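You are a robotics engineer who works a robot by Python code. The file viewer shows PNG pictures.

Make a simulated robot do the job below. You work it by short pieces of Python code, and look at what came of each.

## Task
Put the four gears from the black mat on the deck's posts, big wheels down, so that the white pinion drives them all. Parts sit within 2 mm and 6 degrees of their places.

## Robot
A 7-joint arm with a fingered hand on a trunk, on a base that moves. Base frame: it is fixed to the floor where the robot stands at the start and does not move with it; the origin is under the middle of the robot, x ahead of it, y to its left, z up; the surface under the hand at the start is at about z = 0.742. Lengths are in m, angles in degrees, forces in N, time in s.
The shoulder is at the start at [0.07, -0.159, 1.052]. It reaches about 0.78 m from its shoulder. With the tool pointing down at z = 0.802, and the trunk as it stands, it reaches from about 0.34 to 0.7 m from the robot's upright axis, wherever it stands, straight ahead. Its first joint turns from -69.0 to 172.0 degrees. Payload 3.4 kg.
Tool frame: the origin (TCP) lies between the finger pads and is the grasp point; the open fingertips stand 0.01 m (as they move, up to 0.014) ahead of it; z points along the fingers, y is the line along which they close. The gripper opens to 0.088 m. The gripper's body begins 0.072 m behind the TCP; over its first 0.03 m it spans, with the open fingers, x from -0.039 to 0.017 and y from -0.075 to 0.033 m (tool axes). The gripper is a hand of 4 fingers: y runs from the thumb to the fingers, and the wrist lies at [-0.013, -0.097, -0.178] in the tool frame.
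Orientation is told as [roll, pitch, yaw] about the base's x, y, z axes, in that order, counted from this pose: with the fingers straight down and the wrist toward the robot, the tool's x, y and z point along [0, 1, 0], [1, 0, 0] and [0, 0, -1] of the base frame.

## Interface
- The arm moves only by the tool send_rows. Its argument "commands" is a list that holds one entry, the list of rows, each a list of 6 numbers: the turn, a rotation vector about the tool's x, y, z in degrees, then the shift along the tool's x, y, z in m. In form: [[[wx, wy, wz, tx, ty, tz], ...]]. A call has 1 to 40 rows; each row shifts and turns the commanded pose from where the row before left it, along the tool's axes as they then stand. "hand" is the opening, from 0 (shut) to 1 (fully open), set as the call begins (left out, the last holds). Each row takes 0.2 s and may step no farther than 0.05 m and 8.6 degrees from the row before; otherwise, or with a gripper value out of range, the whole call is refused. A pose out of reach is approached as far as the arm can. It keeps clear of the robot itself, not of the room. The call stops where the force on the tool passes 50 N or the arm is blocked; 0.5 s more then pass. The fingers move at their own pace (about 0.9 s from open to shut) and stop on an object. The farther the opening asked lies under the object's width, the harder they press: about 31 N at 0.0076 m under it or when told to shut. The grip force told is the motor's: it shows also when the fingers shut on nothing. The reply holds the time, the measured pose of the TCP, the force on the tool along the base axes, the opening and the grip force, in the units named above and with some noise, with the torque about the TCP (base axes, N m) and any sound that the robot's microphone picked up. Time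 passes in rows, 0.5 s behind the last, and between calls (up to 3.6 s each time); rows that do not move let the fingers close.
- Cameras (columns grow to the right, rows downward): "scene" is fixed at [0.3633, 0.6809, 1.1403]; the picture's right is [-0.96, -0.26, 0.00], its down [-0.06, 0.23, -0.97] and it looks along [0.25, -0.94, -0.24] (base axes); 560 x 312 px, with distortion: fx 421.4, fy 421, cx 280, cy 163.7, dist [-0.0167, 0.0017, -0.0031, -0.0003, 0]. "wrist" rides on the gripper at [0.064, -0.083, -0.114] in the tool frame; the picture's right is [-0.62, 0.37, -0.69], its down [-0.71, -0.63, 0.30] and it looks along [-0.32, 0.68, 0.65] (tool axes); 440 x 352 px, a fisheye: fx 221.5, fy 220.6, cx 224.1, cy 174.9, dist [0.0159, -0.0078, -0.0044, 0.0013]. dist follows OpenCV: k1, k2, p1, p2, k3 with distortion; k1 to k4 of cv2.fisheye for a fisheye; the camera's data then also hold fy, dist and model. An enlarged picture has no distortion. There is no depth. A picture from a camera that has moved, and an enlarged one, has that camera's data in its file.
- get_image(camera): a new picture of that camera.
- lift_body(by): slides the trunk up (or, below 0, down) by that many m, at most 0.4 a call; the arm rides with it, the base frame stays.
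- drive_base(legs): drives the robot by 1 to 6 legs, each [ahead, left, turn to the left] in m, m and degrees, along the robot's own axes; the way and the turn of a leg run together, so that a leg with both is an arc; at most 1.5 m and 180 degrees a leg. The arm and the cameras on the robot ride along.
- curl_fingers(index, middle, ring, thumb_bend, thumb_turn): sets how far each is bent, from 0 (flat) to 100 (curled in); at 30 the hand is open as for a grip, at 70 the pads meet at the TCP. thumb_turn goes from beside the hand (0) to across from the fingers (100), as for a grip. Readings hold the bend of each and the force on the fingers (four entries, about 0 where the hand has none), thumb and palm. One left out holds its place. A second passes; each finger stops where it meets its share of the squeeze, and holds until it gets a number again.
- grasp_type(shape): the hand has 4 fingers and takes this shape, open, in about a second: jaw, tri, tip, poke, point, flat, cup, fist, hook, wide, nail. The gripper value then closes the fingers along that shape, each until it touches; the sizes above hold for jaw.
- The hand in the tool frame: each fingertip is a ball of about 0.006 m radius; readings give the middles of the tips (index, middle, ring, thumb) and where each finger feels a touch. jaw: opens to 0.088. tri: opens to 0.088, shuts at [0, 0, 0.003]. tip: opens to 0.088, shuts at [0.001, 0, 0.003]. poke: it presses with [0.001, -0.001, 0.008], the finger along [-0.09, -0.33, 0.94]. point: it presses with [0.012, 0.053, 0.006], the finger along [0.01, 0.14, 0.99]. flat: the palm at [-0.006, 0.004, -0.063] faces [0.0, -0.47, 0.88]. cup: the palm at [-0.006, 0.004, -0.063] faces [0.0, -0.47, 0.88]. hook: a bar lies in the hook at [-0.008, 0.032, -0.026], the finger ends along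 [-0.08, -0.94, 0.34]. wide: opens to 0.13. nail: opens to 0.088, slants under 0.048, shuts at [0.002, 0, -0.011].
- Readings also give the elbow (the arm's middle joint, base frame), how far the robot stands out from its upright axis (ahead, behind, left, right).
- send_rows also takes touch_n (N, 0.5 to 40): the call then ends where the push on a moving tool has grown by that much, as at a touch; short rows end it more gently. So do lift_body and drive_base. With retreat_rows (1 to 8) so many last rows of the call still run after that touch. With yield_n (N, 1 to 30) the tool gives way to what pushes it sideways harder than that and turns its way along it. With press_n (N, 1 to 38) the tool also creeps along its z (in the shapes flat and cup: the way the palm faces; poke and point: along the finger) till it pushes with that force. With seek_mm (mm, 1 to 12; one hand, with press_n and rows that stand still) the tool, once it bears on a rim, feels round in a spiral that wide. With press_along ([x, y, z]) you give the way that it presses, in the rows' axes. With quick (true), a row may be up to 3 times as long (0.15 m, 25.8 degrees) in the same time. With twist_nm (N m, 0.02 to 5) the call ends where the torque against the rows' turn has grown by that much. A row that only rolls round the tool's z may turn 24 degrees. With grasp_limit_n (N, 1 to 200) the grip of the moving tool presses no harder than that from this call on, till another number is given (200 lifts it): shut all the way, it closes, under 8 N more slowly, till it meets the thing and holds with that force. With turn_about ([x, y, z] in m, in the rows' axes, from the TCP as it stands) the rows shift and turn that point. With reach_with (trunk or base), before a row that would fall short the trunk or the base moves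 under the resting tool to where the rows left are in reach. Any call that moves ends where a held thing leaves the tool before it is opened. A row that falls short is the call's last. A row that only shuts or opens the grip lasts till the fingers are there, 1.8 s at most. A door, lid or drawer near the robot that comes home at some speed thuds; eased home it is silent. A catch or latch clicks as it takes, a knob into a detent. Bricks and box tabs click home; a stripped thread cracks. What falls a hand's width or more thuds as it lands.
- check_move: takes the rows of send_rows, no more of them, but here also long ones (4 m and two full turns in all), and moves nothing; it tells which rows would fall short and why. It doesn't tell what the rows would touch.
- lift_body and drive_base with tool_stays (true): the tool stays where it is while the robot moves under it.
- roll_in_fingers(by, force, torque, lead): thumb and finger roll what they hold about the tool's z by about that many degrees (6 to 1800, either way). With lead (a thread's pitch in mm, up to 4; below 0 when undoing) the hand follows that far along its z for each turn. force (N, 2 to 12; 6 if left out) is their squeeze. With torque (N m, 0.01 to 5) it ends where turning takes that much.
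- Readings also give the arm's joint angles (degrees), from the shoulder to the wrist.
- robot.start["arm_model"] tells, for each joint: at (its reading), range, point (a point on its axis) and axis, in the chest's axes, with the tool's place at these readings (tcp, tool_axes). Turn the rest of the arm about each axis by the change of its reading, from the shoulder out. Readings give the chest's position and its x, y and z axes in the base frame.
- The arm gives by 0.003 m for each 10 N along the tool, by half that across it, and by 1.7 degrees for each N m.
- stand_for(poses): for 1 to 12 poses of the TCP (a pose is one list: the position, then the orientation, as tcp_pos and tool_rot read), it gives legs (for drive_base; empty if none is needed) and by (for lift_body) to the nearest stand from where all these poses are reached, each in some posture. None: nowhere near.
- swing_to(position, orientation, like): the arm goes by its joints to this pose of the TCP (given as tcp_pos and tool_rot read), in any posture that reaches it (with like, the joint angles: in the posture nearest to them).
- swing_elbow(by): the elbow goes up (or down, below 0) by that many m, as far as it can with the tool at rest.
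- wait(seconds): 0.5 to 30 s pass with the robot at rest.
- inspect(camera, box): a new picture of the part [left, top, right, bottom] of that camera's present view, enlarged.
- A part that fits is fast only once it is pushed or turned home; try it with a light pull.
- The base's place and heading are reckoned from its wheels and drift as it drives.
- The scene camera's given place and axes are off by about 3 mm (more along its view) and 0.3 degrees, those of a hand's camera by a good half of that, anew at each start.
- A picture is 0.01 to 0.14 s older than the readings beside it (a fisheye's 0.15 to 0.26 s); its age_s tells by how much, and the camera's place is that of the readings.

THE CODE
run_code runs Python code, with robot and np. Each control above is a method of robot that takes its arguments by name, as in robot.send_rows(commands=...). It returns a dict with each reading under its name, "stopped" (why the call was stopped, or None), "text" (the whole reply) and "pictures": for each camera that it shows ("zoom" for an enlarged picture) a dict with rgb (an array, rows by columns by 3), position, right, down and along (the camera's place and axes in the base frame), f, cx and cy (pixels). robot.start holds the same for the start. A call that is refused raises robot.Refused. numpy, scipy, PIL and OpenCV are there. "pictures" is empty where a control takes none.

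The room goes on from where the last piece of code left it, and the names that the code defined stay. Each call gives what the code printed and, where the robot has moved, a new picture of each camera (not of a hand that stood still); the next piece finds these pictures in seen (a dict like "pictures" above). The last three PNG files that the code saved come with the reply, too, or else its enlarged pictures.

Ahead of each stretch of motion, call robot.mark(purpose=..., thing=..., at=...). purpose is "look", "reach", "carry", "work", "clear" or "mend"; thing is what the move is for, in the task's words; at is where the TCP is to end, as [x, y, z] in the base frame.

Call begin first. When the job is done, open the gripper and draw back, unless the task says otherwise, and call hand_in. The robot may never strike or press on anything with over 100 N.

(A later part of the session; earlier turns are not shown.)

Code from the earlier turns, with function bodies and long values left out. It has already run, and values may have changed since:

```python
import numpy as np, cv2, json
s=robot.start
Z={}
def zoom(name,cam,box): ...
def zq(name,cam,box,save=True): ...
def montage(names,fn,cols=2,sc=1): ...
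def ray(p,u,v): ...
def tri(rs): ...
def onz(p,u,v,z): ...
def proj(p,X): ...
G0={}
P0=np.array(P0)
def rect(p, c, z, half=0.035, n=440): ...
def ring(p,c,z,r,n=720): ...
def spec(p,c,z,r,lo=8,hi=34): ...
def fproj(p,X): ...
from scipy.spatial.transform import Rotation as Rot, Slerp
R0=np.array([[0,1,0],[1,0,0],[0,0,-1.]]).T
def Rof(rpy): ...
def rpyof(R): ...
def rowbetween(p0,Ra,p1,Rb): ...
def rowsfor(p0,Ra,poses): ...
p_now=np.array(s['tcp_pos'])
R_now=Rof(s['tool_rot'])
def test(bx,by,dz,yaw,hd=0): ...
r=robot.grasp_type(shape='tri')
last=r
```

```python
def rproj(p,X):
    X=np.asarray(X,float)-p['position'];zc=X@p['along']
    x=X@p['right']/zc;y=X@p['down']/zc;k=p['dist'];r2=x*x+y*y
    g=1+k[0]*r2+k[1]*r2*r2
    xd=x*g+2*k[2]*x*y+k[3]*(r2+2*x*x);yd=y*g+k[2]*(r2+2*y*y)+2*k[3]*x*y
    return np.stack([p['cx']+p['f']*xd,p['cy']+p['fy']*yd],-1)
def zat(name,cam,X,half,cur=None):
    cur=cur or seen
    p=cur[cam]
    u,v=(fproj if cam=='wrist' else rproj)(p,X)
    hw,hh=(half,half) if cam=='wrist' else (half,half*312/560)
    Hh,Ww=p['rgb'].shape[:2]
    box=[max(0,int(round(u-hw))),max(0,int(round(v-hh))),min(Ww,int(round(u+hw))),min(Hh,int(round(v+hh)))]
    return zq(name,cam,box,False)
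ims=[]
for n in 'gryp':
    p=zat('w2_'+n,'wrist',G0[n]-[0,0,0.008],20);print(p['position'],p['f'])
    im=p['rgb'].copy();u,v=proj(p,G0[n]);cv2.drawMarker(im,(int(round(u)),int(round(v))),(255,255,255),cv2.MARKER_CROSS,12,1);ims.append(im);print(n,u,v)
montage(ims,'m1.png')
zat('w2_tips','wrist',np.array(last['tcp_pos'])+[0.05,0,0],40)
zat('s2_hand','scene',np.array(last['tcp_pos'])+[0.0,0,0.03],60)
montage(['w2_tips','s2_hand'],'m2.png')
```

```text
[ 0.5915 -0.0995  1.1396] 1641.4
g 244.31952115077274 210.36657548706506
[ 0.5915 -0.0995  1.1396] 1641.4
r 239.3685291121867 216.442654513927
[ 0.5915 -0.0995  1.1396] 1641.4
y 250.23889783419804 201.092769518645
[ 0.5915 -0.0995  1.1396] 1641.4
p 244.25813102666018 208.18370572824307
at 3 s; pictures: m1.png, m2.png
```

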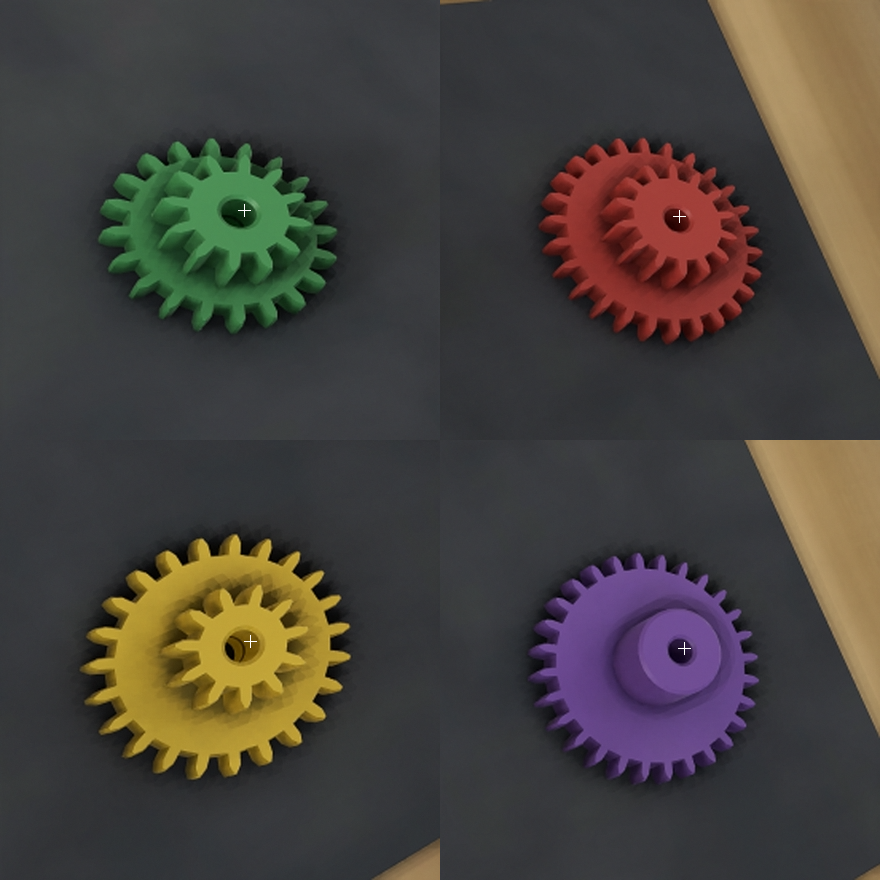

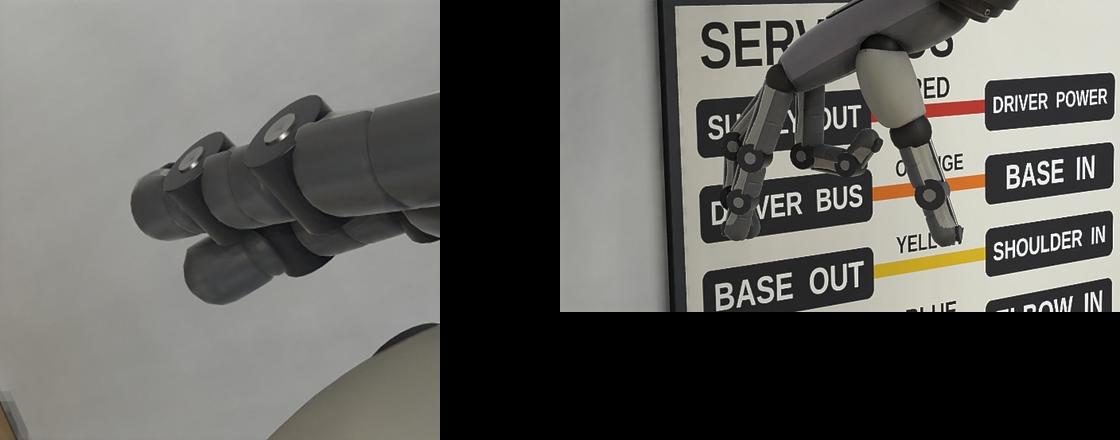

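```python
from scipy.optimize import least_squares
from scipy import ndimage as ndi
GE=dict(g=(20,12,0.018),r=(26,14,0.018),y=(23,11,0.018),p=(28,0,0.022),w=(12,0,0.008))
TP=dict(tip=1.9,wt=0.45,wp=1.1,wr=1.25,root=2.5)
def profile(N,ph,step=0.35):
    pts=[]
    for k in range(N):
        a=np.radians(ph)+2*np.pi*k/N;c,s_=np.cos(a),np.sin(a)
        rr=N-TP['root']
        loc=[(np.sqrt(rr**2-TP['wr']**2),-TP['wr']),(N,-TP['wp']),(N+TP['tip'],-TP['wt']),(N+TP['tip'],TP['wt']),(N,TP['wp']),(np.sqrt(rr**2-TP['wr']**2),TP['wr'])]
        pts+=[(x*c-y*s_,x*s_+y*c) for x,y in loc]
    return np.array(pts)*1e-3
def circ(r,n=48):
    a=np.arange(n)*2*np.pi/n;return np.stack([np.cos(a),np.sin(a)],1)*r
def prisms(n,dph=0):
    Nb,Ns,H=GE[n]
    if n=='w': return [(profile(12,0),0,H)]
    return [(profile(Nb,0),0,0.006),((profile(Ns,dph) if Ns else circ(0.011)),0.006,H)]
def dens(P,step=0.0005):
    out=[]
    for a,b in zip(P,np.roll(P,-1,0)):
        m=max(1,int(np.linalg.norm(b-a)/step));out+=[a+(b-a)*k/m for k in range(m)]
    return np.array(out)
def modelpts(n,dph):
    out=[];lab=[]
    for i,(P,z0,z1) in enumerate(prisms(n,dph)):
        D=dens(P)
        for z in (z0,z1): out.append(np.c_[D,np.full(len(D),z)]);lab+=[i]*len(D)
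        for z in np.arange(z0+0.0007,z1-0.0003,0.0007): out.append(np.c_[P,np.full(len(P),z)]);lab+=[i]*len(P)
    return np.vstack(out),np.array(lab)
def gR(q): return (Rot.from_rotvec([q[3],q[4],0],degrees=True)*Rot.from_euler('z',q[5],degrees=True)).as_matrix()
def render(p,n,q,ss=3):
    h,w=p['rgb'].shape[:2];M=np.zeros((h*ss,w*ss),np.uint8);R=gR(q)
    for P,z0,z1 in prisms(n,q[6]):
        A=((proj(p,np.c_[P,np.full(len(P),z0)]@R.T+q[:3])+0.5)*ss-0.5)*16
        B=((proj(p,np.c_[P,np.full(len(P),z1)]@R.T+q[:3])+0.5)*ss-0.5)*16
        A=A.round().astype(np.int32);B=B.round().astype(np.int32)
        cv2.fillPoly(M,[A],1,shift=4);cv2.fillPoly(M,[B],1,shift=4)
        for k in range(len(P)):
            j=(k+1)%len(P);cv2.fillConvexPoly(M,np.array([A[k],A[j],B[j],B[k]]),1,shift=4)
    return M
def cmask(rgb,n):
    f=cv2.GaussianBlur(rgb.astype(np.float32),(0,0),0.7);R,G,B=f[...,0],f[...,1],f[...,2];S=f.sum(2)+25
    if n=='g': sc=(G-(R+B)/2)/S;t=0.075
    elif n=='r': sc=(R-G)/S;t=0.17
    elif n=='y': sc=((R+G)/2-B)/S;t=0.17
    elif n=='p': sc=((R+B)/2-G)/S;t=0.07
    m=sc>t
    if n=='y': m&=(G>0.62*R)&(G<R*1.05)
    if n=='r': m&=(G<0.6*R)
    return m
def sdf(m): return np.where(m,0.5-ndi.distance_transform_edt(m),ndi.distance_transform_edt(~m)-0.5)
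def obsfield(p,n,q):
    m=cmask(p['rgb'],n)
    near=cv2.dilate(render(p,n,q,1),np.ones((61,61),np.uint8))>0
    m=m&near
    lab,k=ndi.label(~m)
    for i in range(1,k+1):
        if (lab==i).sum()<60: m[lab==i]=True
    return ndi.gaussian_filter(sdf(m),0.8),m
def fitgear(ps,n,q,free,its=4,excl=None,verbose=True,scale=1.0):
    q=np.array(q,float);sc=np.array([1e-3,1e-3,1e-3,1,1,1,1]);free=list(free)
    F=[obsfield(p,n,q)[0] for p in ps]
    for it in range(its):
        X,lab=modelpts(n,q[6]);sel=[]
        for j,p in enumerate(ps):
            M=render(p,n,q);D=cv2.distanceTransform(M,cv2.DIST_L2,5)/3
            uv=proj(p,X@gR(q).T+q[:3]);h,w=p['rgb'].shape[:2]
            ok=(uv[:,0]>2)&(uv[:,0]<w-3)&(uv[:,1]>2)&(uv[:,1]<h-3)
            d=ndi.map_coordinates(D,[(uv[:,1]+0.5)*3-0.5,(uv[:,0]+0.5)*3-0.5],order=1)
            ok&=d<0.75
            if excl and excl[j] is not None: ok&=~excl[j][np.clip(uv[:,1].astype(int),0,h-1),np.clip(uv[:,0].astype(int),0,w-1)]
            sel.append(ok)
        q0=q.copy()
        def res(x):
            qq=q0.copy();qq[free]+=x[:len(free)]*sc[free]
            Y=X.copy();Y[lab==1]=Y[lab==1]@Rot.from_euler('z',qq[6]-q0[6],degrees=True).as_matrix().T
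            Y=Y@gR(qq).T+qq[:3];o=[]
            for j,p in enumerate(ps):
                uv=proj(p,Y[sel[j]]);o.append(ndi.map_coordinates(F[j],[uv[:,1],uv[:,0]],order=1,mode='nearest')-x[len(free)+j]*0.5)
            return np.concatenate(o+[x[len(free):]*3])
        so=least_squares(res,np.zeros(len(free)+len(ps)),loss='cauchy',f_scale=scale*(3 if it==0 else 1),diff_step=None,x_scale=1.0)
        q[free]+=so.x[:len(free)]*sc[free]
    e=np.abs(so.fun)
    if verbose: print(n,'pos',q[:3],'tilt',q[3:5].round(1),'ph',q[5].round(1),'small',(q[5]+q[6]).round(1),'med',np.median(e).round(2),'inl',(e<1.5).mean().round(2))
    return q,float(np.mean(np.log1p(so.fun**2)))
def overlay(p,n,q,sc=2):
    im=cv2.resize(p['rgb'],None,fx=sc,fy=sc,interpolation=cv2.INTER_CUBIC);R=gR(q)
    M=render(p,n,q,sc);cs,_=cv2.findContours(M,cv2.RETR_EXTERNAL,cv2.CHAIN_APPROX_NONE);cv2.drawContours(im,cs,-1,(255,255,255),1)
    P,z0,z1=prisms(n,q[6])[-1]
    for PP in (P,circ(0.004)):
        B=(proj(p,np.c_[PP,np.full(len(PP),z1)]@R.T+q[:3])+0.5)*sc-0.5
        cv2.polylines(im,[B.round().astype(np.int32)],True,(0,255,255),1)
    return im
PH=dict(g=(-3.4,9.5),r=(-4.8,-6.6),y=(-7.6,-3.4),p=(-3.8,-3.8))
Q0={};Q2={};ims=[]
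for n in 'gryp':
    q=[*G0[n][:2],0.742,0,0,PH[n][0],PH[n][1]-PH[n][0]]
    Q0[n],_=fitgear([Z['w_'+n],Z['s_'+n]],n,q,[0,1,2,5,6] if n!='p' else [0,1,2,5])
    fitgear([Z['s_'+n]],n,Q0[n],[0,1,5])
    fitgear([Z['w_'+n]],n,Q0[n],[0,1,5])
    Q2[n],_=fitgear([Z['w2_'+n]],n,Q0[n],[0,1,5])
    ims.append(overlay(Z['w2_'+n],n,Q2[n])[200:760,120:760])
montage(ims,'m1.png')
montage([overlay(Z['s_'+n],n,Q0[n])[60:580,180:940] for n in 'gryp'],'m2.png')
```

```text
g pos [ 0.7625 -0.0509  0.7424] tilt [0. 0.] ph -2.6 small 9.9 med 0.73 inl 0.8
g pos [ 0.7626 -0.0509  0.7424] tilt [0. 0.] ph -2.8 small 9.7 med 0.79 inl 0.74
g pos [ 0.7622 -0.0509  0.7424] tilt [0. 0.] ph -2.4 small 10.1 med 0.63 inl 0.86
g pos [ 0.7613 -0.0505  0.7424] tilt [0. 0.] ph -2.6 small 10.0 med 0.82 inl 0.81
r pos [ 0.8441 -0.0903  0.7426] tilt [0. 0.] ph -5.4 small -5.3 med 0.69 inl 0.84
r pos [ 0.8442 -0.0903  0.7426] tilt [0. 0.] ph -5.5 small -5.4 med 0.73 inl 0.75
r pos [ 0.844  -0.0903  0.7426] tilt [0. 0.] ph -5.3 small -5.2 med 0.62 inl 0.92
r pos [ 0.8434 -0.0902  0.7426] tilt [0. 0.] ph -5.3 small -5.2 med 0.73 inl 0.84
y pos [ 0.6948 -0.1535  0.742 ] tilt [0. 0.] ph -7.7 small -4.2 med 0.76 inl 0.78
y pos [ 0.6947 -0.1535  0.742 ] tilt [0. 0.] ph -7.9 small -4.4 med 0.8 inl 0.73
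y pos [ 0.6949 -0.1535  0.742 ] tilt [0. 0.] ph -7.6 small -4.1 med 0.67 inl 0.82
y pos [ 0.6933 -0.1531  0.742 ] tilt [0. 0.] ph -7.8 small -4.3 med 0.87 inl 0.78
p pos [ 0.7925 -0.1794  0.7426] tilt [0. 0.] ph -3.7 small -3.7 med 0.76 inl 0.76
p pos [ 0.7919 -0.1785  0.7426] tilt [0. 0.] ph -4.0 small -4.0 med 0.91 inl 0.65
p pos [ 0.7925 -0.1794  0.7426] tilt [0. 0.] ph -3.8 small -3.8 med 0.58 inl 0.94
p pos [ 0.7914 -0.1794  0.7426] tilt [0. 0.] ph -3.9 small -3.9 med 0.77 inl 0.79
at 3 s; pictures: m1.png, m2.png
```

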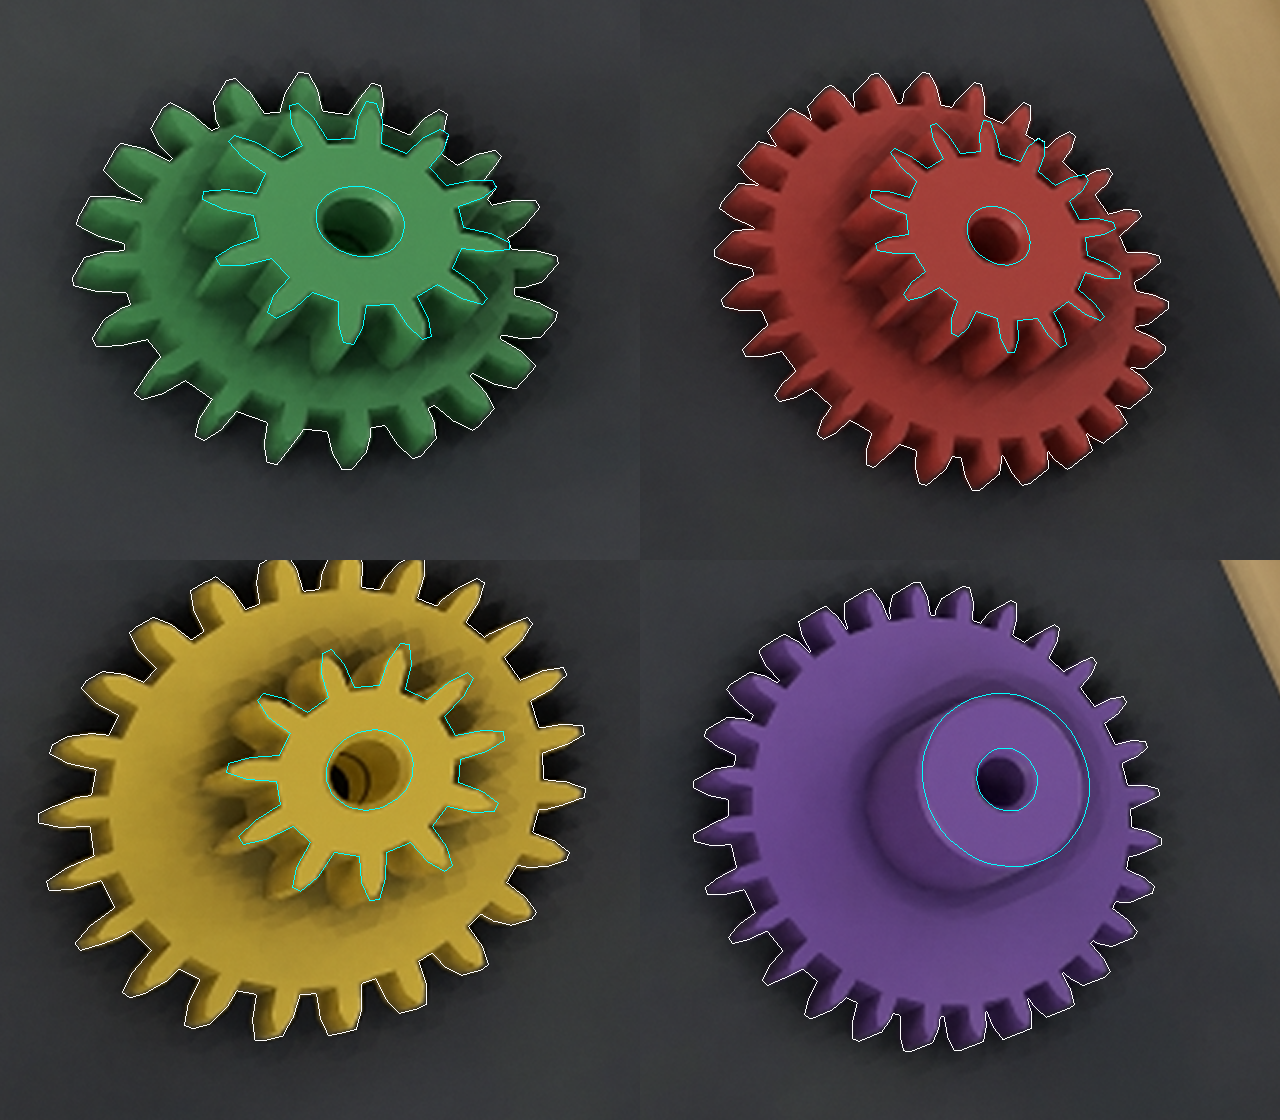

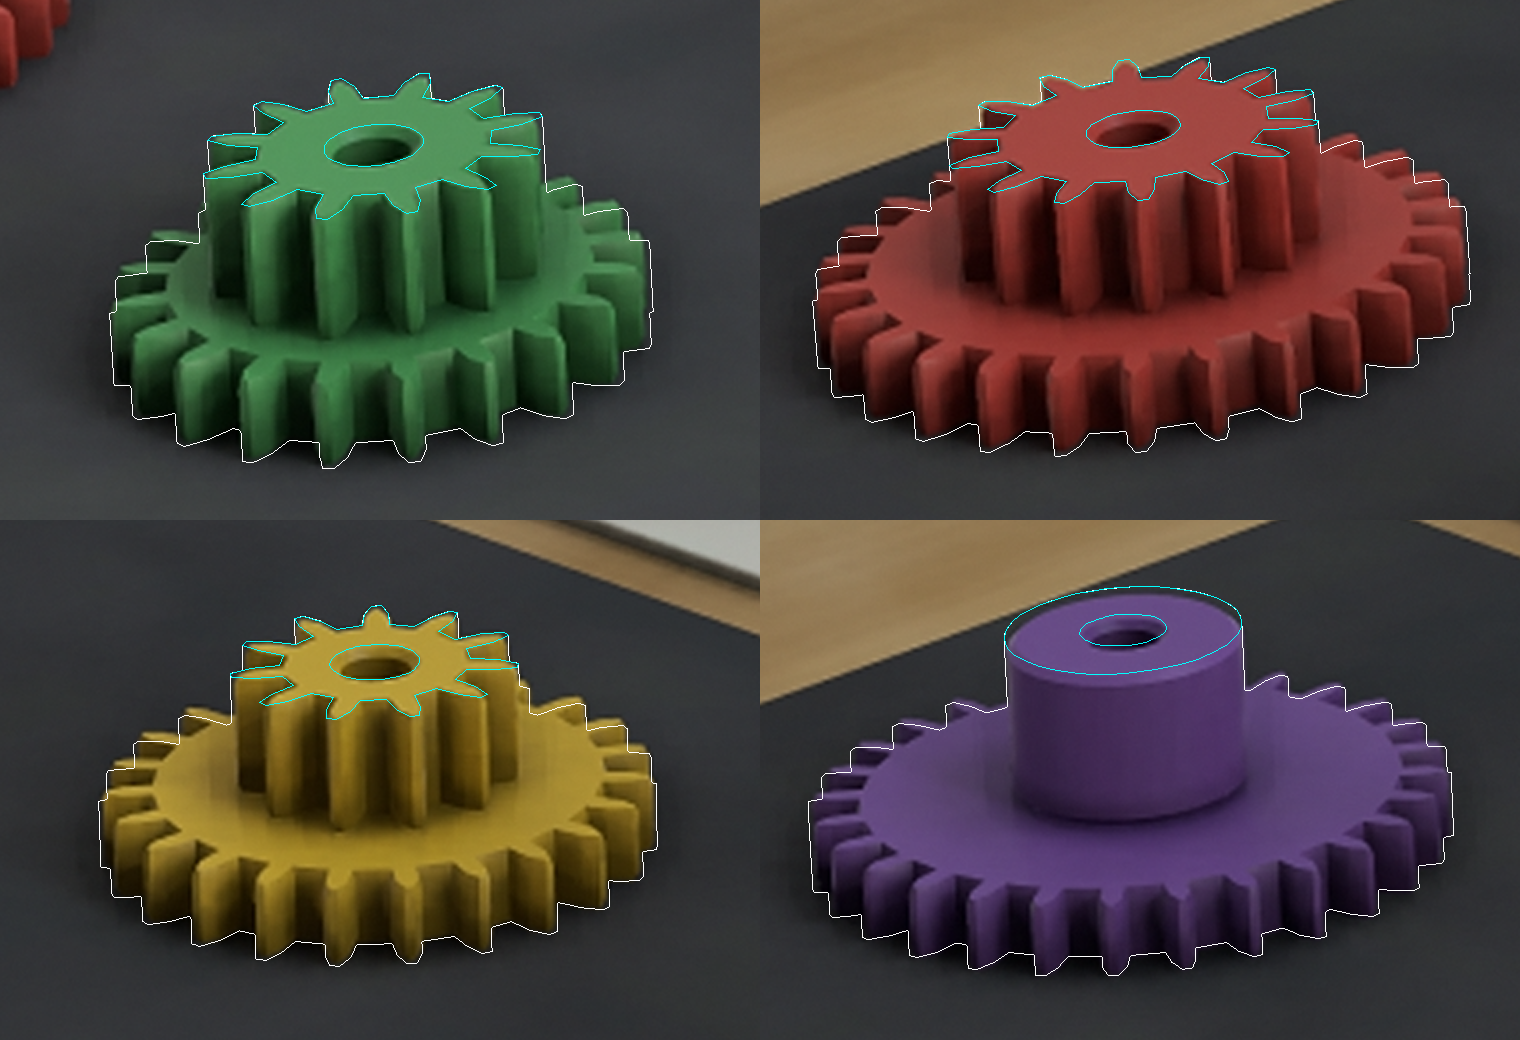

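```python
for i in range(5):
    r=robot.get_image(camera='wrist');p=r['pictures']['wrist']
    print(r.get('t'),r.get('tcp_pos'),r.get('tool_rot'),p['position'],p['right'],p['along'])
print(r['text']);print(r.keys())
```

```text
None None None [ 0.5915 -0.0995  1.1396] [ 0.3667 -0.6227  0.6913] [ 0.6823 -0.3251 -0.6548]
None None None [ 0.5915 -0.0995  1.1396] [ 0.3667 -0.6227  0.6913] [ 0.6823 -0.3251 -0.6548]
None None None [ 0.5915 -0.0995  1.1396] [ 0.3667 -0.6227  0.6913] [ 0.6823 -0.3251 -0.6548]
None None None [ 0.5915 -0.0995  1.1396] [ 0.3667 -0.6227  0.6913] [ 0.6823 -0.3251 -0.6548]
None None None [ 0.5915 -0.0995  1.1396] [ 0.3667 -0.6227  0.6913] [ 0.6823 -0.3251 -0.6548]
taken
dict_keys(['stopped', 'text', 'taken', 'pictures'])
at 3 s; pictures: none, as the robot has not moved
```

```python
LOG=[]
def brief(r):
    print('t',r['t'],'stop',r['stopped'],'tcp',r['tcp_pos'],r['tool_rot'],'F',r['wrist_force'],'T',r['ft_torque'],'open',r['opening'],'grip',r['finger_force'])
    print('  tips',r['fingertips'],'ff',r['finger forces'],'q',r['joint angles'])
    extra=[l for l in r['text'].split('\n') if l.split(':')[0] not in ('t','tcp_pos','tool_rot','wrist_force','ft_torque','opening','finger_force','shape','bend','finger forces','fingertips','joint angles','elbow','trunk travel left (down, up)','robot x, y, heading','stands out','chest position','chest axes')]
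    if extra: print('  ',extra)
def send(rows,**kw):
    global last,cur
    r=robot.send_rows(commands=[rows],**kw);last=r;LOG.append(r);brief(r)
    if r.get('pictures'): cur=r['pictures']
    return r
def bez(ctrl,n=400):
    t=np.linspace(0,1,n)[:,None];C=[np.array(c,float)[None]*np.ones((n,1)) for c in ctrl]
    while len(C)>1: C=[a*(1-t)+b*t for a,b in zip(C[:-1],C[1:])]
    return C[0]
def pathposes(ctrl,Ra,Rb,vmax=0.04,nmin=2,rot_span=(0,1)):
    B=bez(ctrl);L=np.r_[0,np.cumsum(np.linalg.norm(np.diff(B,axis=0),axis=1))]
    ang=np.degrees(Rot.from_matrix(Ra.T@Rb).magnitude())
    n=max(nmin,int(np.ceil(L[-1]*1.5/vmax)),int(np.ceil(ang*1.5/7/(rot_span[1]-rot_span[0]))))
    sl=Slerp([0,1],Rot.from_matrix([Ra,Rb]));out=[]
    for k in range(1,n+1):
        t=k/n;u=t*t*(3-2*t)
        w=np.clip((u-rot_span[0])/(rot_span[1]-rot_span[0]),0,1)
        out.append((np.array([np.interp(u*L[-1],L,B[:,j]) for j in range(3)]),sl(w).as_matrix()))
    return out
CAM_T=np.array([0.0643,-0.0834,-0.1140])
pw0=s['pictures']['wrist']
Cam0=np.c_[pw0['right'],pw0['down'],pw0['along']]
print(Rof(s['tool_rot']).T@Cam0, Rof(s['tool_rot']).T@(pw0['position']-s['tcp_pos']))
p=seen['wrist'];print(Rof(last['tool_rot']).T@np.c_[p['right'],p['down'],p['along']], Rof(last['tool_rot']).T@(p['position']-last['tcp_pos']))
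cp=np.array([0.6755,-0.1642,1.0258]);cR=Rof([0.07,-0.06,-0.13])
tg=np.array([*Q2['g'][:2],0.792]);Rg=Rof([0,0,-35.1])
poses=pathposes([cp,[tg[0]-0.01,tg[1]-0.015,0.93],tg],cp is None or cR,Rg,rot_span=(0,0.9))
rows=rowsfor(cp,cR,poses);print(len(rows),robot.check_move(commands=[rows])['text'])
robot.mark(purpose='reach',thing='green gear',at=[float(tg[0]),float(tg[1]),0.762])
r=send(rows,hand=0.48);cp,cR=poses[-1]
p=r['pictures']['wrist'];print(Rof(last['tool_rot']).T@np.c_[p['right'],p['down'],p['along']], Rof(last['tool_rot']).T@(p['position']-last['tcp_pos']))
```

```text
[[-0.6197 -0.7142 -0.3254]
 [ 0.3697 -0.6313  0.6817]
 [-0.6923  0.3022  0.6552]] [ 0.0639 -0.0834 -0.1145]
[[-0.6209 -0.7134 -0.3251]
 [ 0.369  -0.6317  0.6817]
 [-0.6917  0.3033  0.6554]] [ 0.0651 -0.0833 -0.1129]
11 every row is in reach
fingertips at the last pose, as now bent (base frame): [[0.805, -0.072, 0.79], [0.797, -0.084, 0.789], [0.743, -0.063, 0.835], [0.72, -0.021, 0.792]]
t 6.8 stop None tcp [0.7618, -0.0504, 0.7906] [0.1, 0.5, -35.0] F [0.0, -0.8, 0.3] T [0.0, 0.04, -0.01] open 0.0417 grip 0.1
  tips [[0.0062, 0.0274, 0.0028], [-0.0069, 0.0275, 0.0028], [-0.0208, -0.0057, -0.0469], [-0.0002, -0.0277, 0.0017]] ff [0.0, 0.0, 0.0, 0.0, 0.0, 0.1] q [118.3, -7.3, 20.6, 76.3, -75.3, -42.5, 107.0]
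   ["joints allow a turn about the tool's z of: [50.0, -50.0]"]
Traceback (most recent call last):
  File "code13", line 38, in <module>
    p=r['pictures']['wrist'];print(Rof(last['tool_rot']).T@np.c_[p['right'],p['down'],p['along']], Rof(last['tool_rot']).T@(p['position']-last['tcp_pos']))
      ~~~~~~~~~~~~~^^^^^^^^^
KeyError: 'wrist'
at 7 s; pictures: scene, wrist
```

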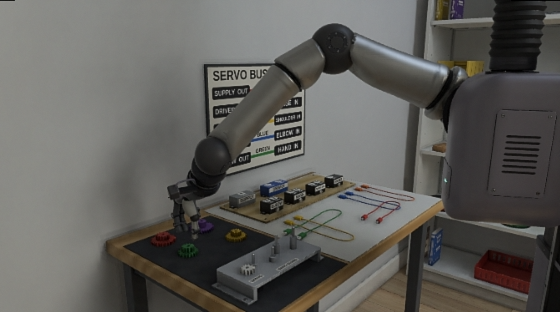

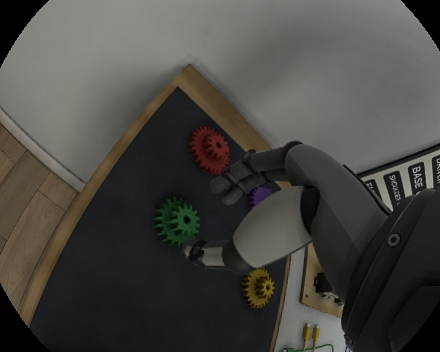

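```python
def look():
    global cur
    cur={c:robot.get_image(camera=c)['pictures'][c] for c in ('wrist','scene')}
    return cur
look()
p=cur['wrist'];print(Rof(last['tool_rot']).T@np.c_[p['right'],p['down'],p['along']], Rof(last['tool_rot']).T@(p['position']-last['tcp_pos']))
print(last['text'])
RCT=np.array([[-0.6203,-0.7138,-0.3252],[0.3693,-0.6315,0.6817],[-0.692,0.3028,0.6553]]);u_,_,v_=np.linalg.svd(RCT);RCT=u_@v_
def toolpose(p):
    R=np.c_[p['right'],p['down'],p['along']]@RCT.T
    return p['position']-R@CAM_T,R
tp,tR=toolpose(p);print(tp,rpyof(tR))
pz=zat('w3_g','wrist',[*Q2['g'][:2],0.765],50,cur)
ps=zat('s3_g','scene',[*Q2['g'][:2],0.775],40,cur)
q,_=fitgear([pz],'g',Q2['g'],[0,1,5]);q3,_=fitgear([pz],'g',Q2['g'],[0,1,2,5])
def drawtips(im,p,tp,tR,tips,sc=2):
    for t in tips:
        X=tp+tR@np.array(t);uv=proj(p,X);d=(X-p['position'])@p['along']
        cv2.circle(im,tuple(((uv+0.5)*sc).round().astype(int).tolist()),int(0.006*p['f']/d*sc),(255,0,255),1)
    return im
montage([drawtips(overlay(pz,'g',q),pz,tp,tR,last['fingertips']),drawtips(overlay(ps,'g',Q0['g']),ps,tp,tR,last['fingertips'])],'m1.png')
```

```text
[[-0.6172 -0.7169 -0.3244]
 [ 0.3681 -0.6274  0.6862]
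 [-0.6954  0.3041  0.6511]] [ 0.0637 -0.0855 -0.1152]
t: 6.8
tcp_pos: [0.7618, -0.0504, 0.7906]
tool_rot: [0.1, 0.5, -35.0]
wrist_force: [0.0, -0.8, 0.3]
ft_torque: [0.0, 0.04, -0.01]
opening: 0.0417
finger_force: 0.1
shape: tri
bend: [51.0, 51.0, 95.0, 50.0, 100.0]
finger forces: [0.0, 0.0, 0.0, 0.0, 0.0, 0.1]
fingertips: [[0.0062, 0.0274, 0.0028], [-0.0069, 0.0275, 0.0028], [-0.0208, -0.0057, -0.0469], [-0.0002, -0.0277, 0.0017]]
joint angles: [118.3, -7.3, 20.6, 76.3, -75.3, -42.5, 107.0]
elbow: [0.4768, -0.111, 1.1605]
joints allow a turn about the tool's z of: [50.0, -50.0]
trunk travel left (down, up): [-0.675, 0.165]
robot x, y, heading: [0.1528, 0.002, -0.2]
stands out: [0.656, 0.24, 0.223, 0.223]
chest position: [0.1525, -0.0005, 1.0513]
chest axes: [[1.0, -0.0019, -0.0009], [0.0019, 1.0, 0.0005], [0.0009, -0.0005, 1.0]]
[ 0.7604 -0.0501  0.7924] [ -0.0443   0.2143 -34.7917]
g pos [ 0.7619 -0.0514  0.7424] tilt [0. 0.] ph -2.4 small 10.2 med 0.82 inl 0.74
g pos [ 0.7624 -0.0528  0.7402] tilt [0. 0.] ph -2.4 small 10.2 med 0.72 inl 0.76
at 7 s; pictures: none, as the robot has not moved
```

View /workdir/runs/start0/m1.png

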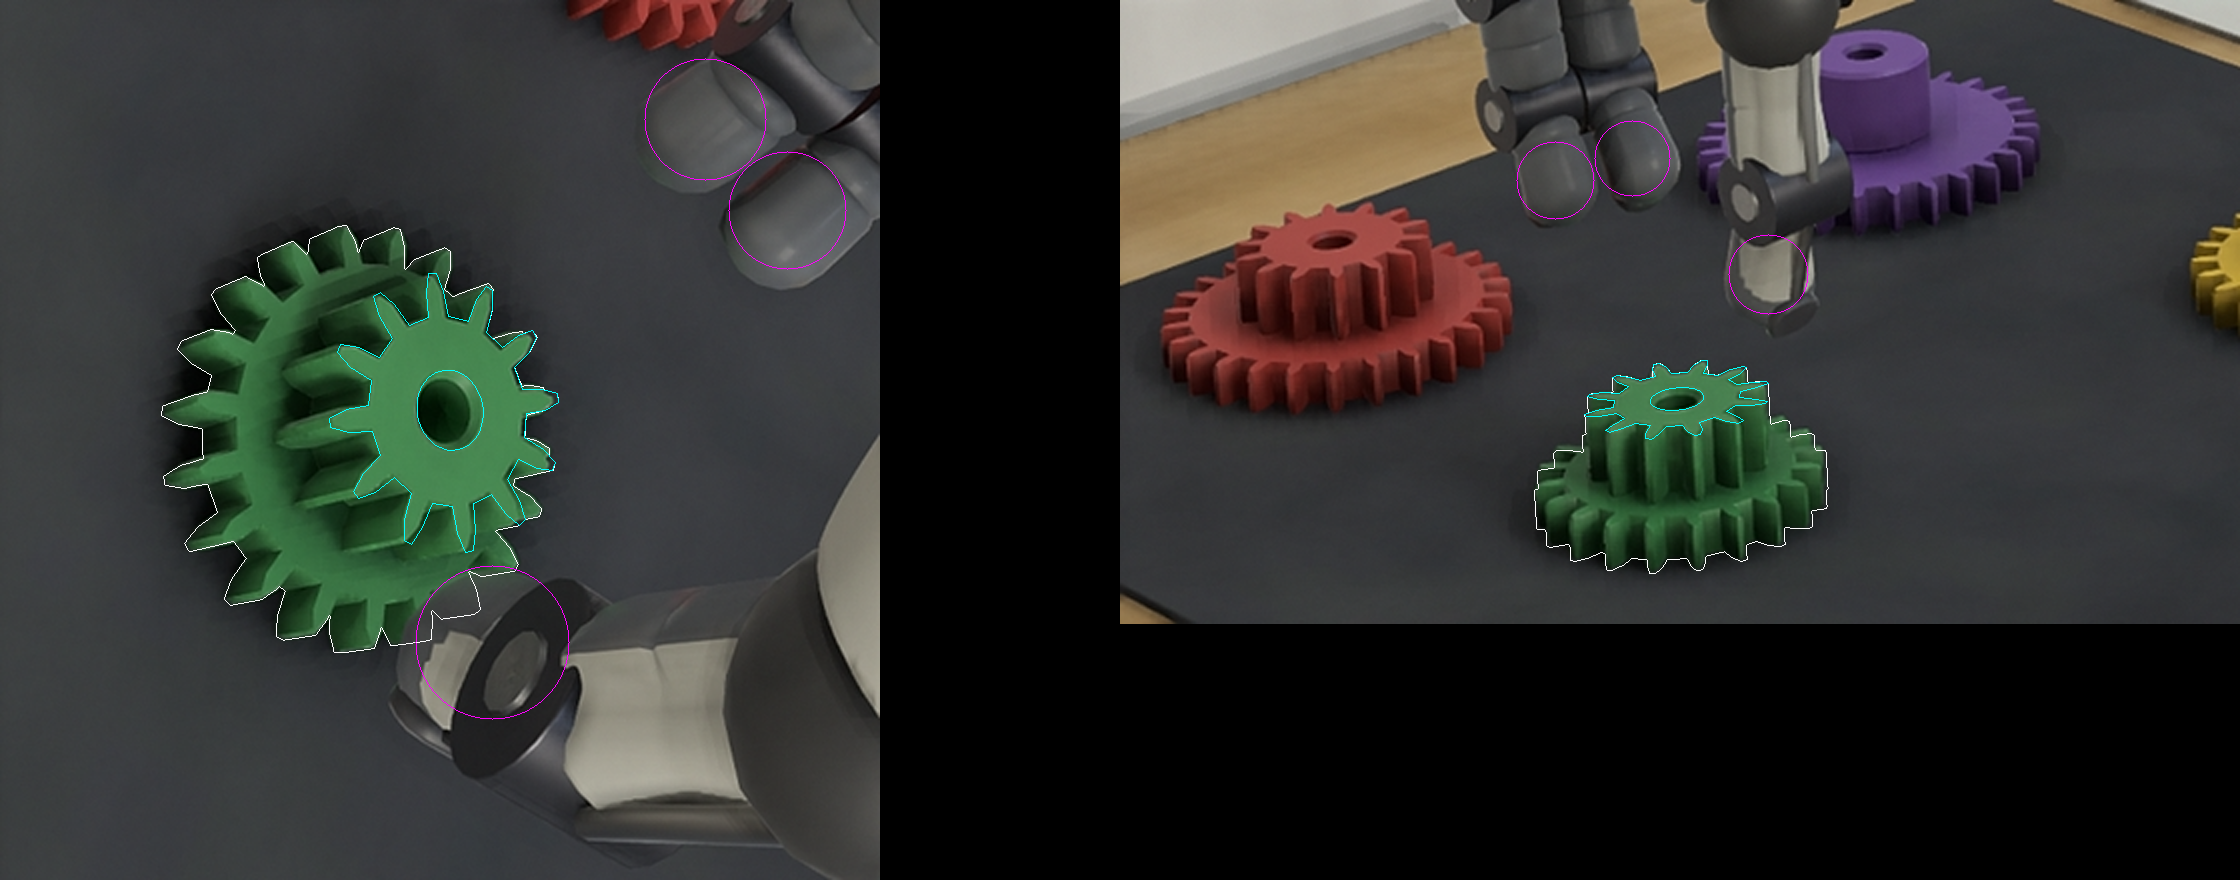

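```python
def moveto(p1,R1=None,via=(),vmax=0.04,nmin=2,rot_span=(0,1),tail=0,**kw):
    global cp,cR
    R1=cR if R1 is None else R1
    poses=pathposes([cp,*via,p1],cR,R1,vmax,nmin,rot_span)
    rows=rowsfor(cp,cR,poses)+[[0.]*6]*tail
    r=send(rows,**kw);cp,cR=poses[-1];print('  cmd',cp,rpyof(cR).round(1),'rows',len(rows))
    return r
r=moveto(cp+[0.0013,-0.0006,-0.0325],nmin=4)
```

```text
t 8.1 stop None tcp [0.7609, -0.0495, 0.7607] [0.1, 0.5, -35.0] F [0.1, 0.3, -0.9] T [-0.01, 0.03, -0.02] open 0.0417 grip 0.2
  tips [[0.0062, 0.0274, 0.0028], [-0.0069, 0.0275, 0.0028], [-0.0208, -0.0057, -0.0469], [-0.0002, -0.0277, 0.0017]] ff [0.0, 0.0, 0.0, 0.0, 0.0, 0.1] q [113.9, -9.0, 18.2, 73.8, -76.5, -40.4, 109.6]
   ["joints allow a turn about the tool's z of: [50.0, -130.0]"]
  cmd [ 0.7626 -0.0511  0.7595] [  0.    0.  -35.1] rows 4
at 8 s; pictures: scene, wrist
```

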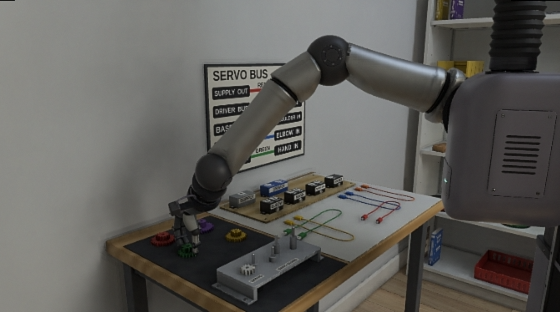

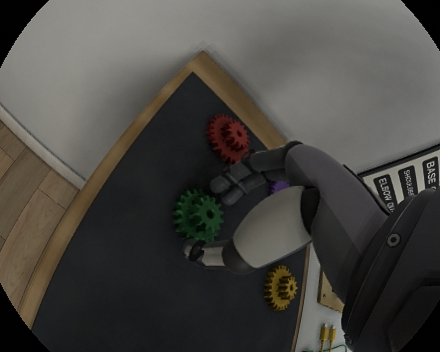

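```python
cnt=[0]
def show(ims,cols=2):
    cnt[0]+=1;fn='v%d.png'%cnt[0];montage(ims,fn,cols=cols);print(fn)
look()
tp,tR=toolpose(cur['wrist']);print(tp,rpyof(tR))
pz=zat('w4_g','wrist',[*Q2['g'][:2],0.755],50,cur)
ps=zat('s4_g','scene',[*Q2['g'][:2],0.757],25,cur)
q,_=fitgear([pz],'g',q,[0,1,5]);q3,_=fitgear([pz],'g',q,[0,1,2,5])
print('in tool',tR.T@(q[:3]-tp))
show([drawtips(overlay(pz,'g',q),pz,tp,tR,last['fingertips']),drawtips(overlay(ps,'g',Q0['g']),ps,tp,tR,last['fingertips'])])
```

```text
[ 0.761  -0.0523  0.7616] [ -0.0861   0.2492 -34.8885]
g pos [ 0.7619 -0.0522  0.7424] tilt [0. 0.] ph -2.5 small 10.1 med 0.96 inl 0.64
g pos [ 0.7625 -0.0541  0.74  ] tilt [0. 0.] ph -2.6 small 10.0 med 0.91 inl 0.69
in tool [0.0006 0.0008 0.0193]
v1.png
at 8 s; pictures: none, as the robot has not moved
```

View /workdir/runs/start0/v1.png

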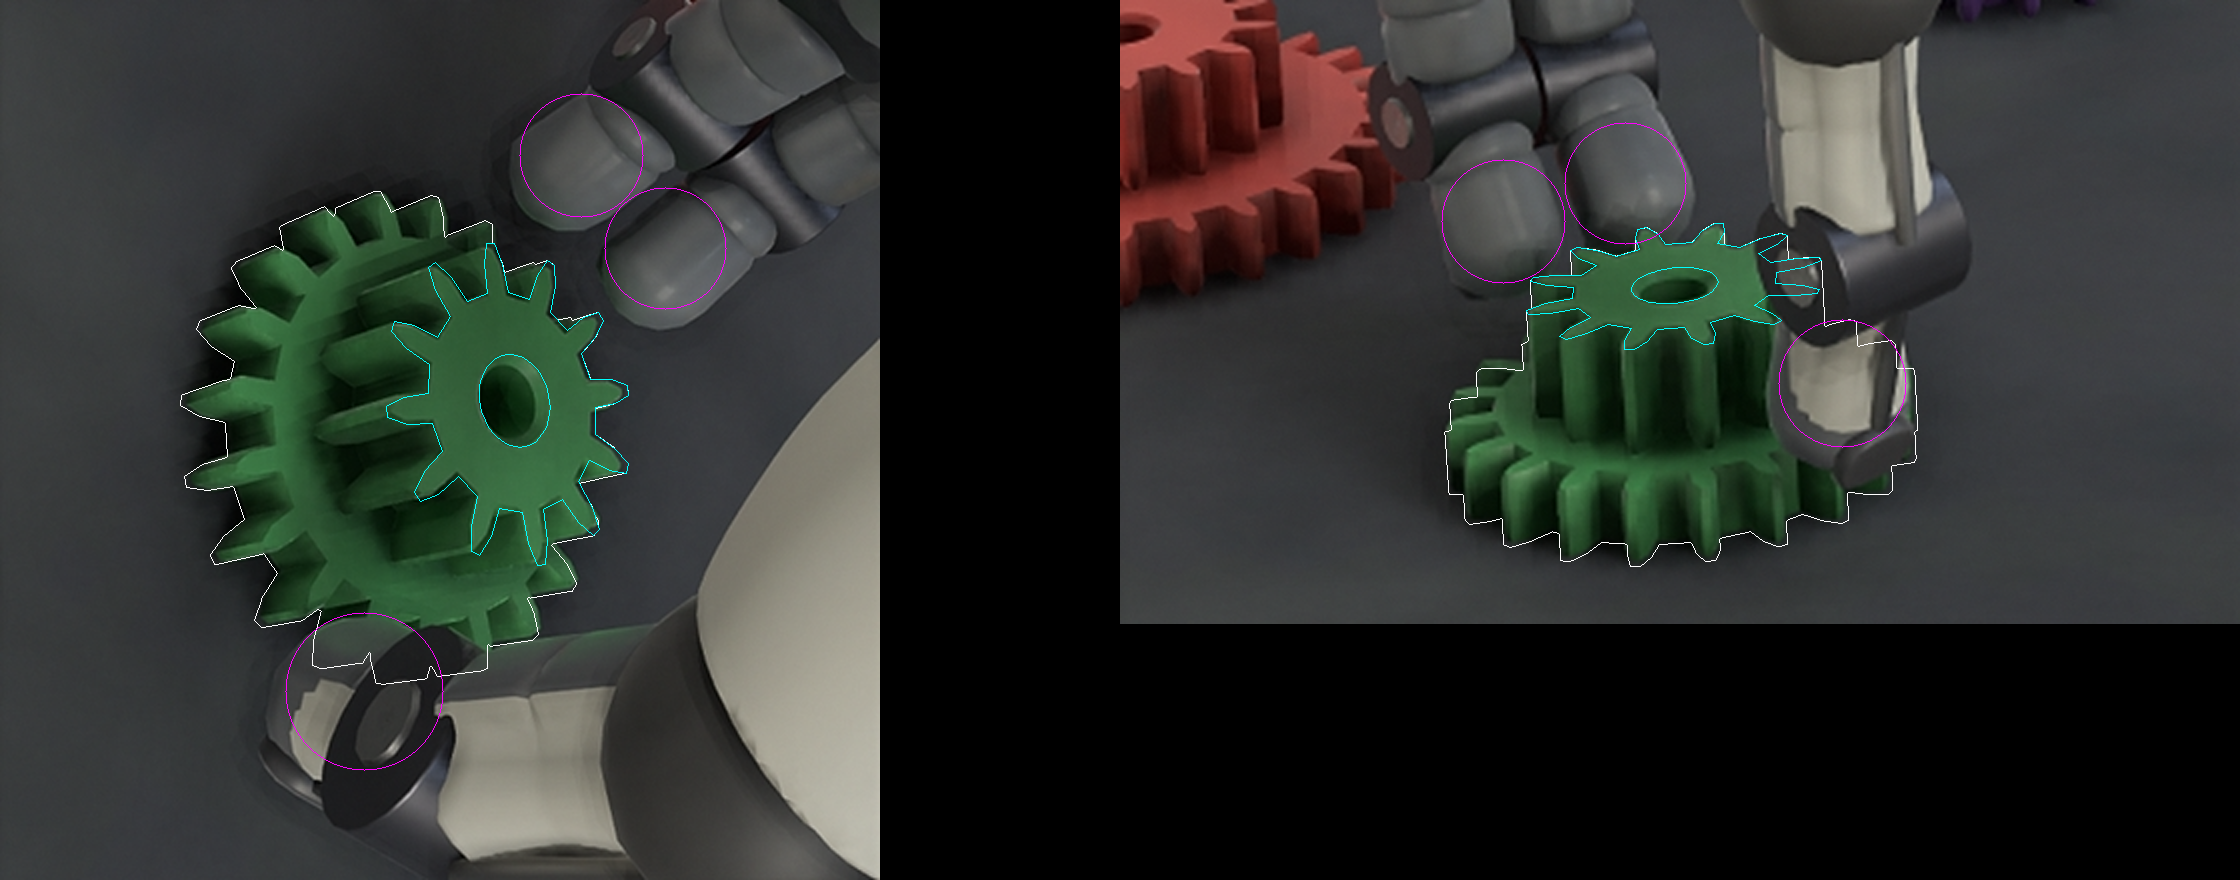

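```python
r=send([[0,0,0,0,0,0.0012],[0.]*6,[0.]*6],hand=0.0,grasp_limit_n=16);cp=cp+[0,0,-0.0012]
print(r['text'])
look()
tp,tR=toolpose(cur['wrist']);print(tp,rpyof(tR))
pz=zat('w5_g','wrist',[*Q2['g'][:2],0.755],50,cur)
ps=zat('s5_g','scene',[*Q2['g'][:2],0.757],25,cur)
q,_=fitgear([pz],'g',q,[0,1,5]);qs,_=fitgear([ps],'g',Q0['g'],[0,1,5])
print('in tool',tR.T@(q[:3]-tp))
show([drawtips(overlay(pz,'g',q),pz,tp,tR,last['fingertips']),drawtips(overlay(ps,'g',qs),ps,tp,tR,last['fingertips'])])
```

```text
t 9.2 stop None tcp [0.7612, -0.0505, 0.7573] [0.0, 0.4, -34.8] F [-0.3, -0.2, 0.9] T [0.0, -0.02, -0.01] open 0.0255 grip 5.2
  tips [[0.0076, 0.0145, 0.0036], [-0.0078, 0.018, 0.003], [-0.0208, -0.0057, -0.0469], [0.0001, -0.0223, 0.0028]] ff [1.6, 0.0, 0.0, 0.0, 0.5, 0.0] q [113.6, -9.1, 18.0, 73.6, -76.6, -40.2, 109.8]
   ['mean force: [0.2, 0.02, 0.14]', 'touch: [[0.0054, 0.0134, 0.0077], -, -, [-0.0018, -0.0174, 0.0023]]', "joints allow a turn about the tool's z of: [50.0, -130.0]"]
t: 9.2
tcp_pos: [0.7612, -0.0505, 0.7573]
tool_rot: [0.0, 0.4, -34.8]
wrist_force: [-0.3, -0.2, 0.9]
mean force: [0.2, 0.02, 0.14]
ft_torque: [0.0, -0.02, -0.01]
opening: 0.0255
finger_force: 5.2
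shape: tri
bend: [62.0, 59.0, 95.0, 56.0, 100.0]
finger forces: [1.6, 0.0, 0.0, 0.0, 0.5, 0.0]
fingertips: [[0.0076, 0.0145, 0.0036], [-0.0078, 0.018, 0.003], [-0.0208, -0.0057, -0.0469], [0.0001, -0.0223, 0.0028]]
touch: [[0.0054, 0.0134, 0.0077], -, -, [-0.0018, -0.0174, 0.0023]]
joint angles: [113.6, -9.1, 18.0, 73.6, -76.6, -40.2, 109.8]
elbow: [0.4845, -0.1074, 1.1361]
joints allow a turn about the tool's z of: [50.0, -130.0]
trunk travel left (down, up): [-0.675, 0.165]
robot x, y, heading: [0.1528, 0.002, -0.2]
stands out: [0.652, 0.24, 0.223, 0.223]
chest position: [0.1525, -0.0005, 1.0513]
chest axes: [[1.0, -0.0019, -0.0009], [0.0019, 1.0, 0.0005], [0.0009, -0.0005, 1.0]]
[ 0.762  -0.051   0.7592] [  0.0872   0.2237 -34.8352]
g pos [ 0.7593 -0.0489  0.7424] tilt [0. 0.] ph -4.8 small 7.8 med 1.41 inl 0.52
g pos [ 0.759  -0.0491  0.7424] tilt [0. 0.] ph -4.7 small 7.8 med 0.99 inl 0.62
in tool [ 0.0002 -0.0033  0.0168]
v2.png
at 9 s; pictures: scene, wrist
```

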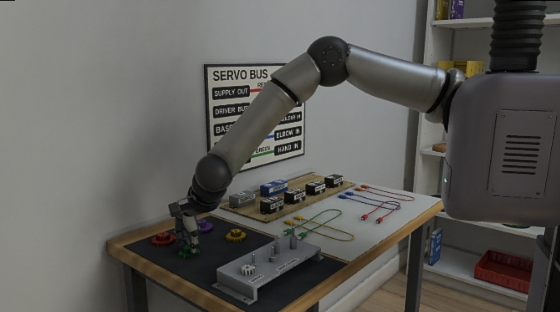

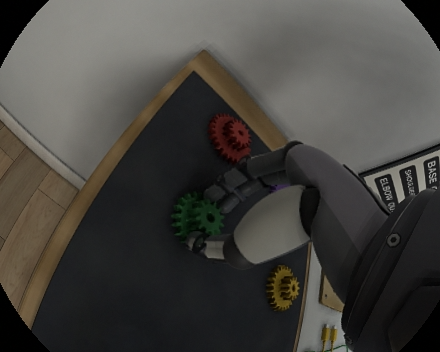

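View /workdir/runs/start0/v2.png

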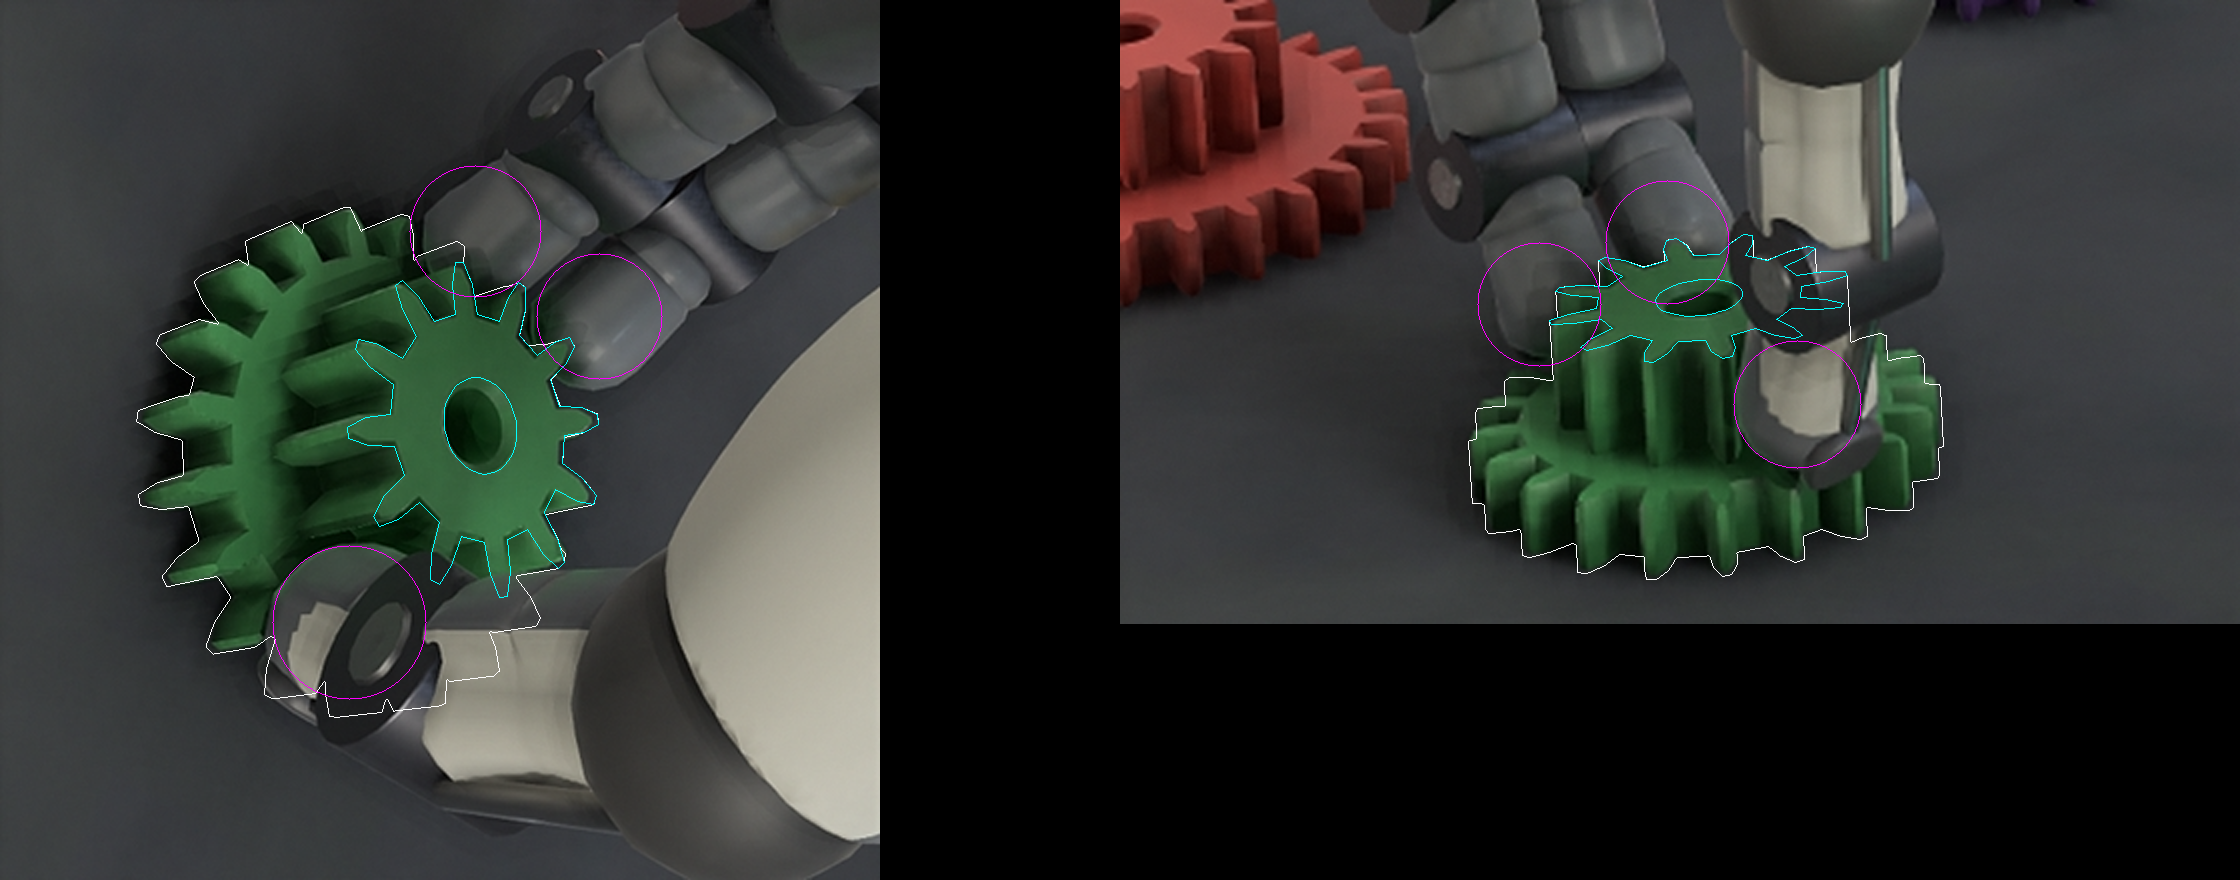

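```python
look()
tp,tR=toolpose(cur['wrist']);print(tp,rpyof(tR))
pz=zat('w5_g','wrist',[*Q2['g'][:2],0.755],50,cur)
ps=zat('s5_g','scene',[*Q2['g'][:2],0.757],25,cur)
q,_=fitgear([pz],'g',q,[0,1,2,3,4,5]);qs,_=fitgear([ps],'g',qs,[0,1,3,4,5])
print('in tool',tR.T@(q[:3]-tp))
show([overlay(pz,'g',q),overlay(ps,'g',qs)])
```

```text
[ 0.762  -0.051   0.7592] [  0.0872   0.2237 -34.8352]
g pos [ 0.76   -0.0505  0.7405] tilt [-1.4 -1.6] ph -4.2 small 8.4 med 1.38 inl 0.53
g pos [ 0.7592 -0.0494  0.7424] tilt [-0.8 -0.6] ph -4.6 small 8.0 med 0.96 inl 0.62
in tool [-0.0007 -0.0018  0.0187]
v3.png
at 9 s; pictures: none, as the robot has not moved
```

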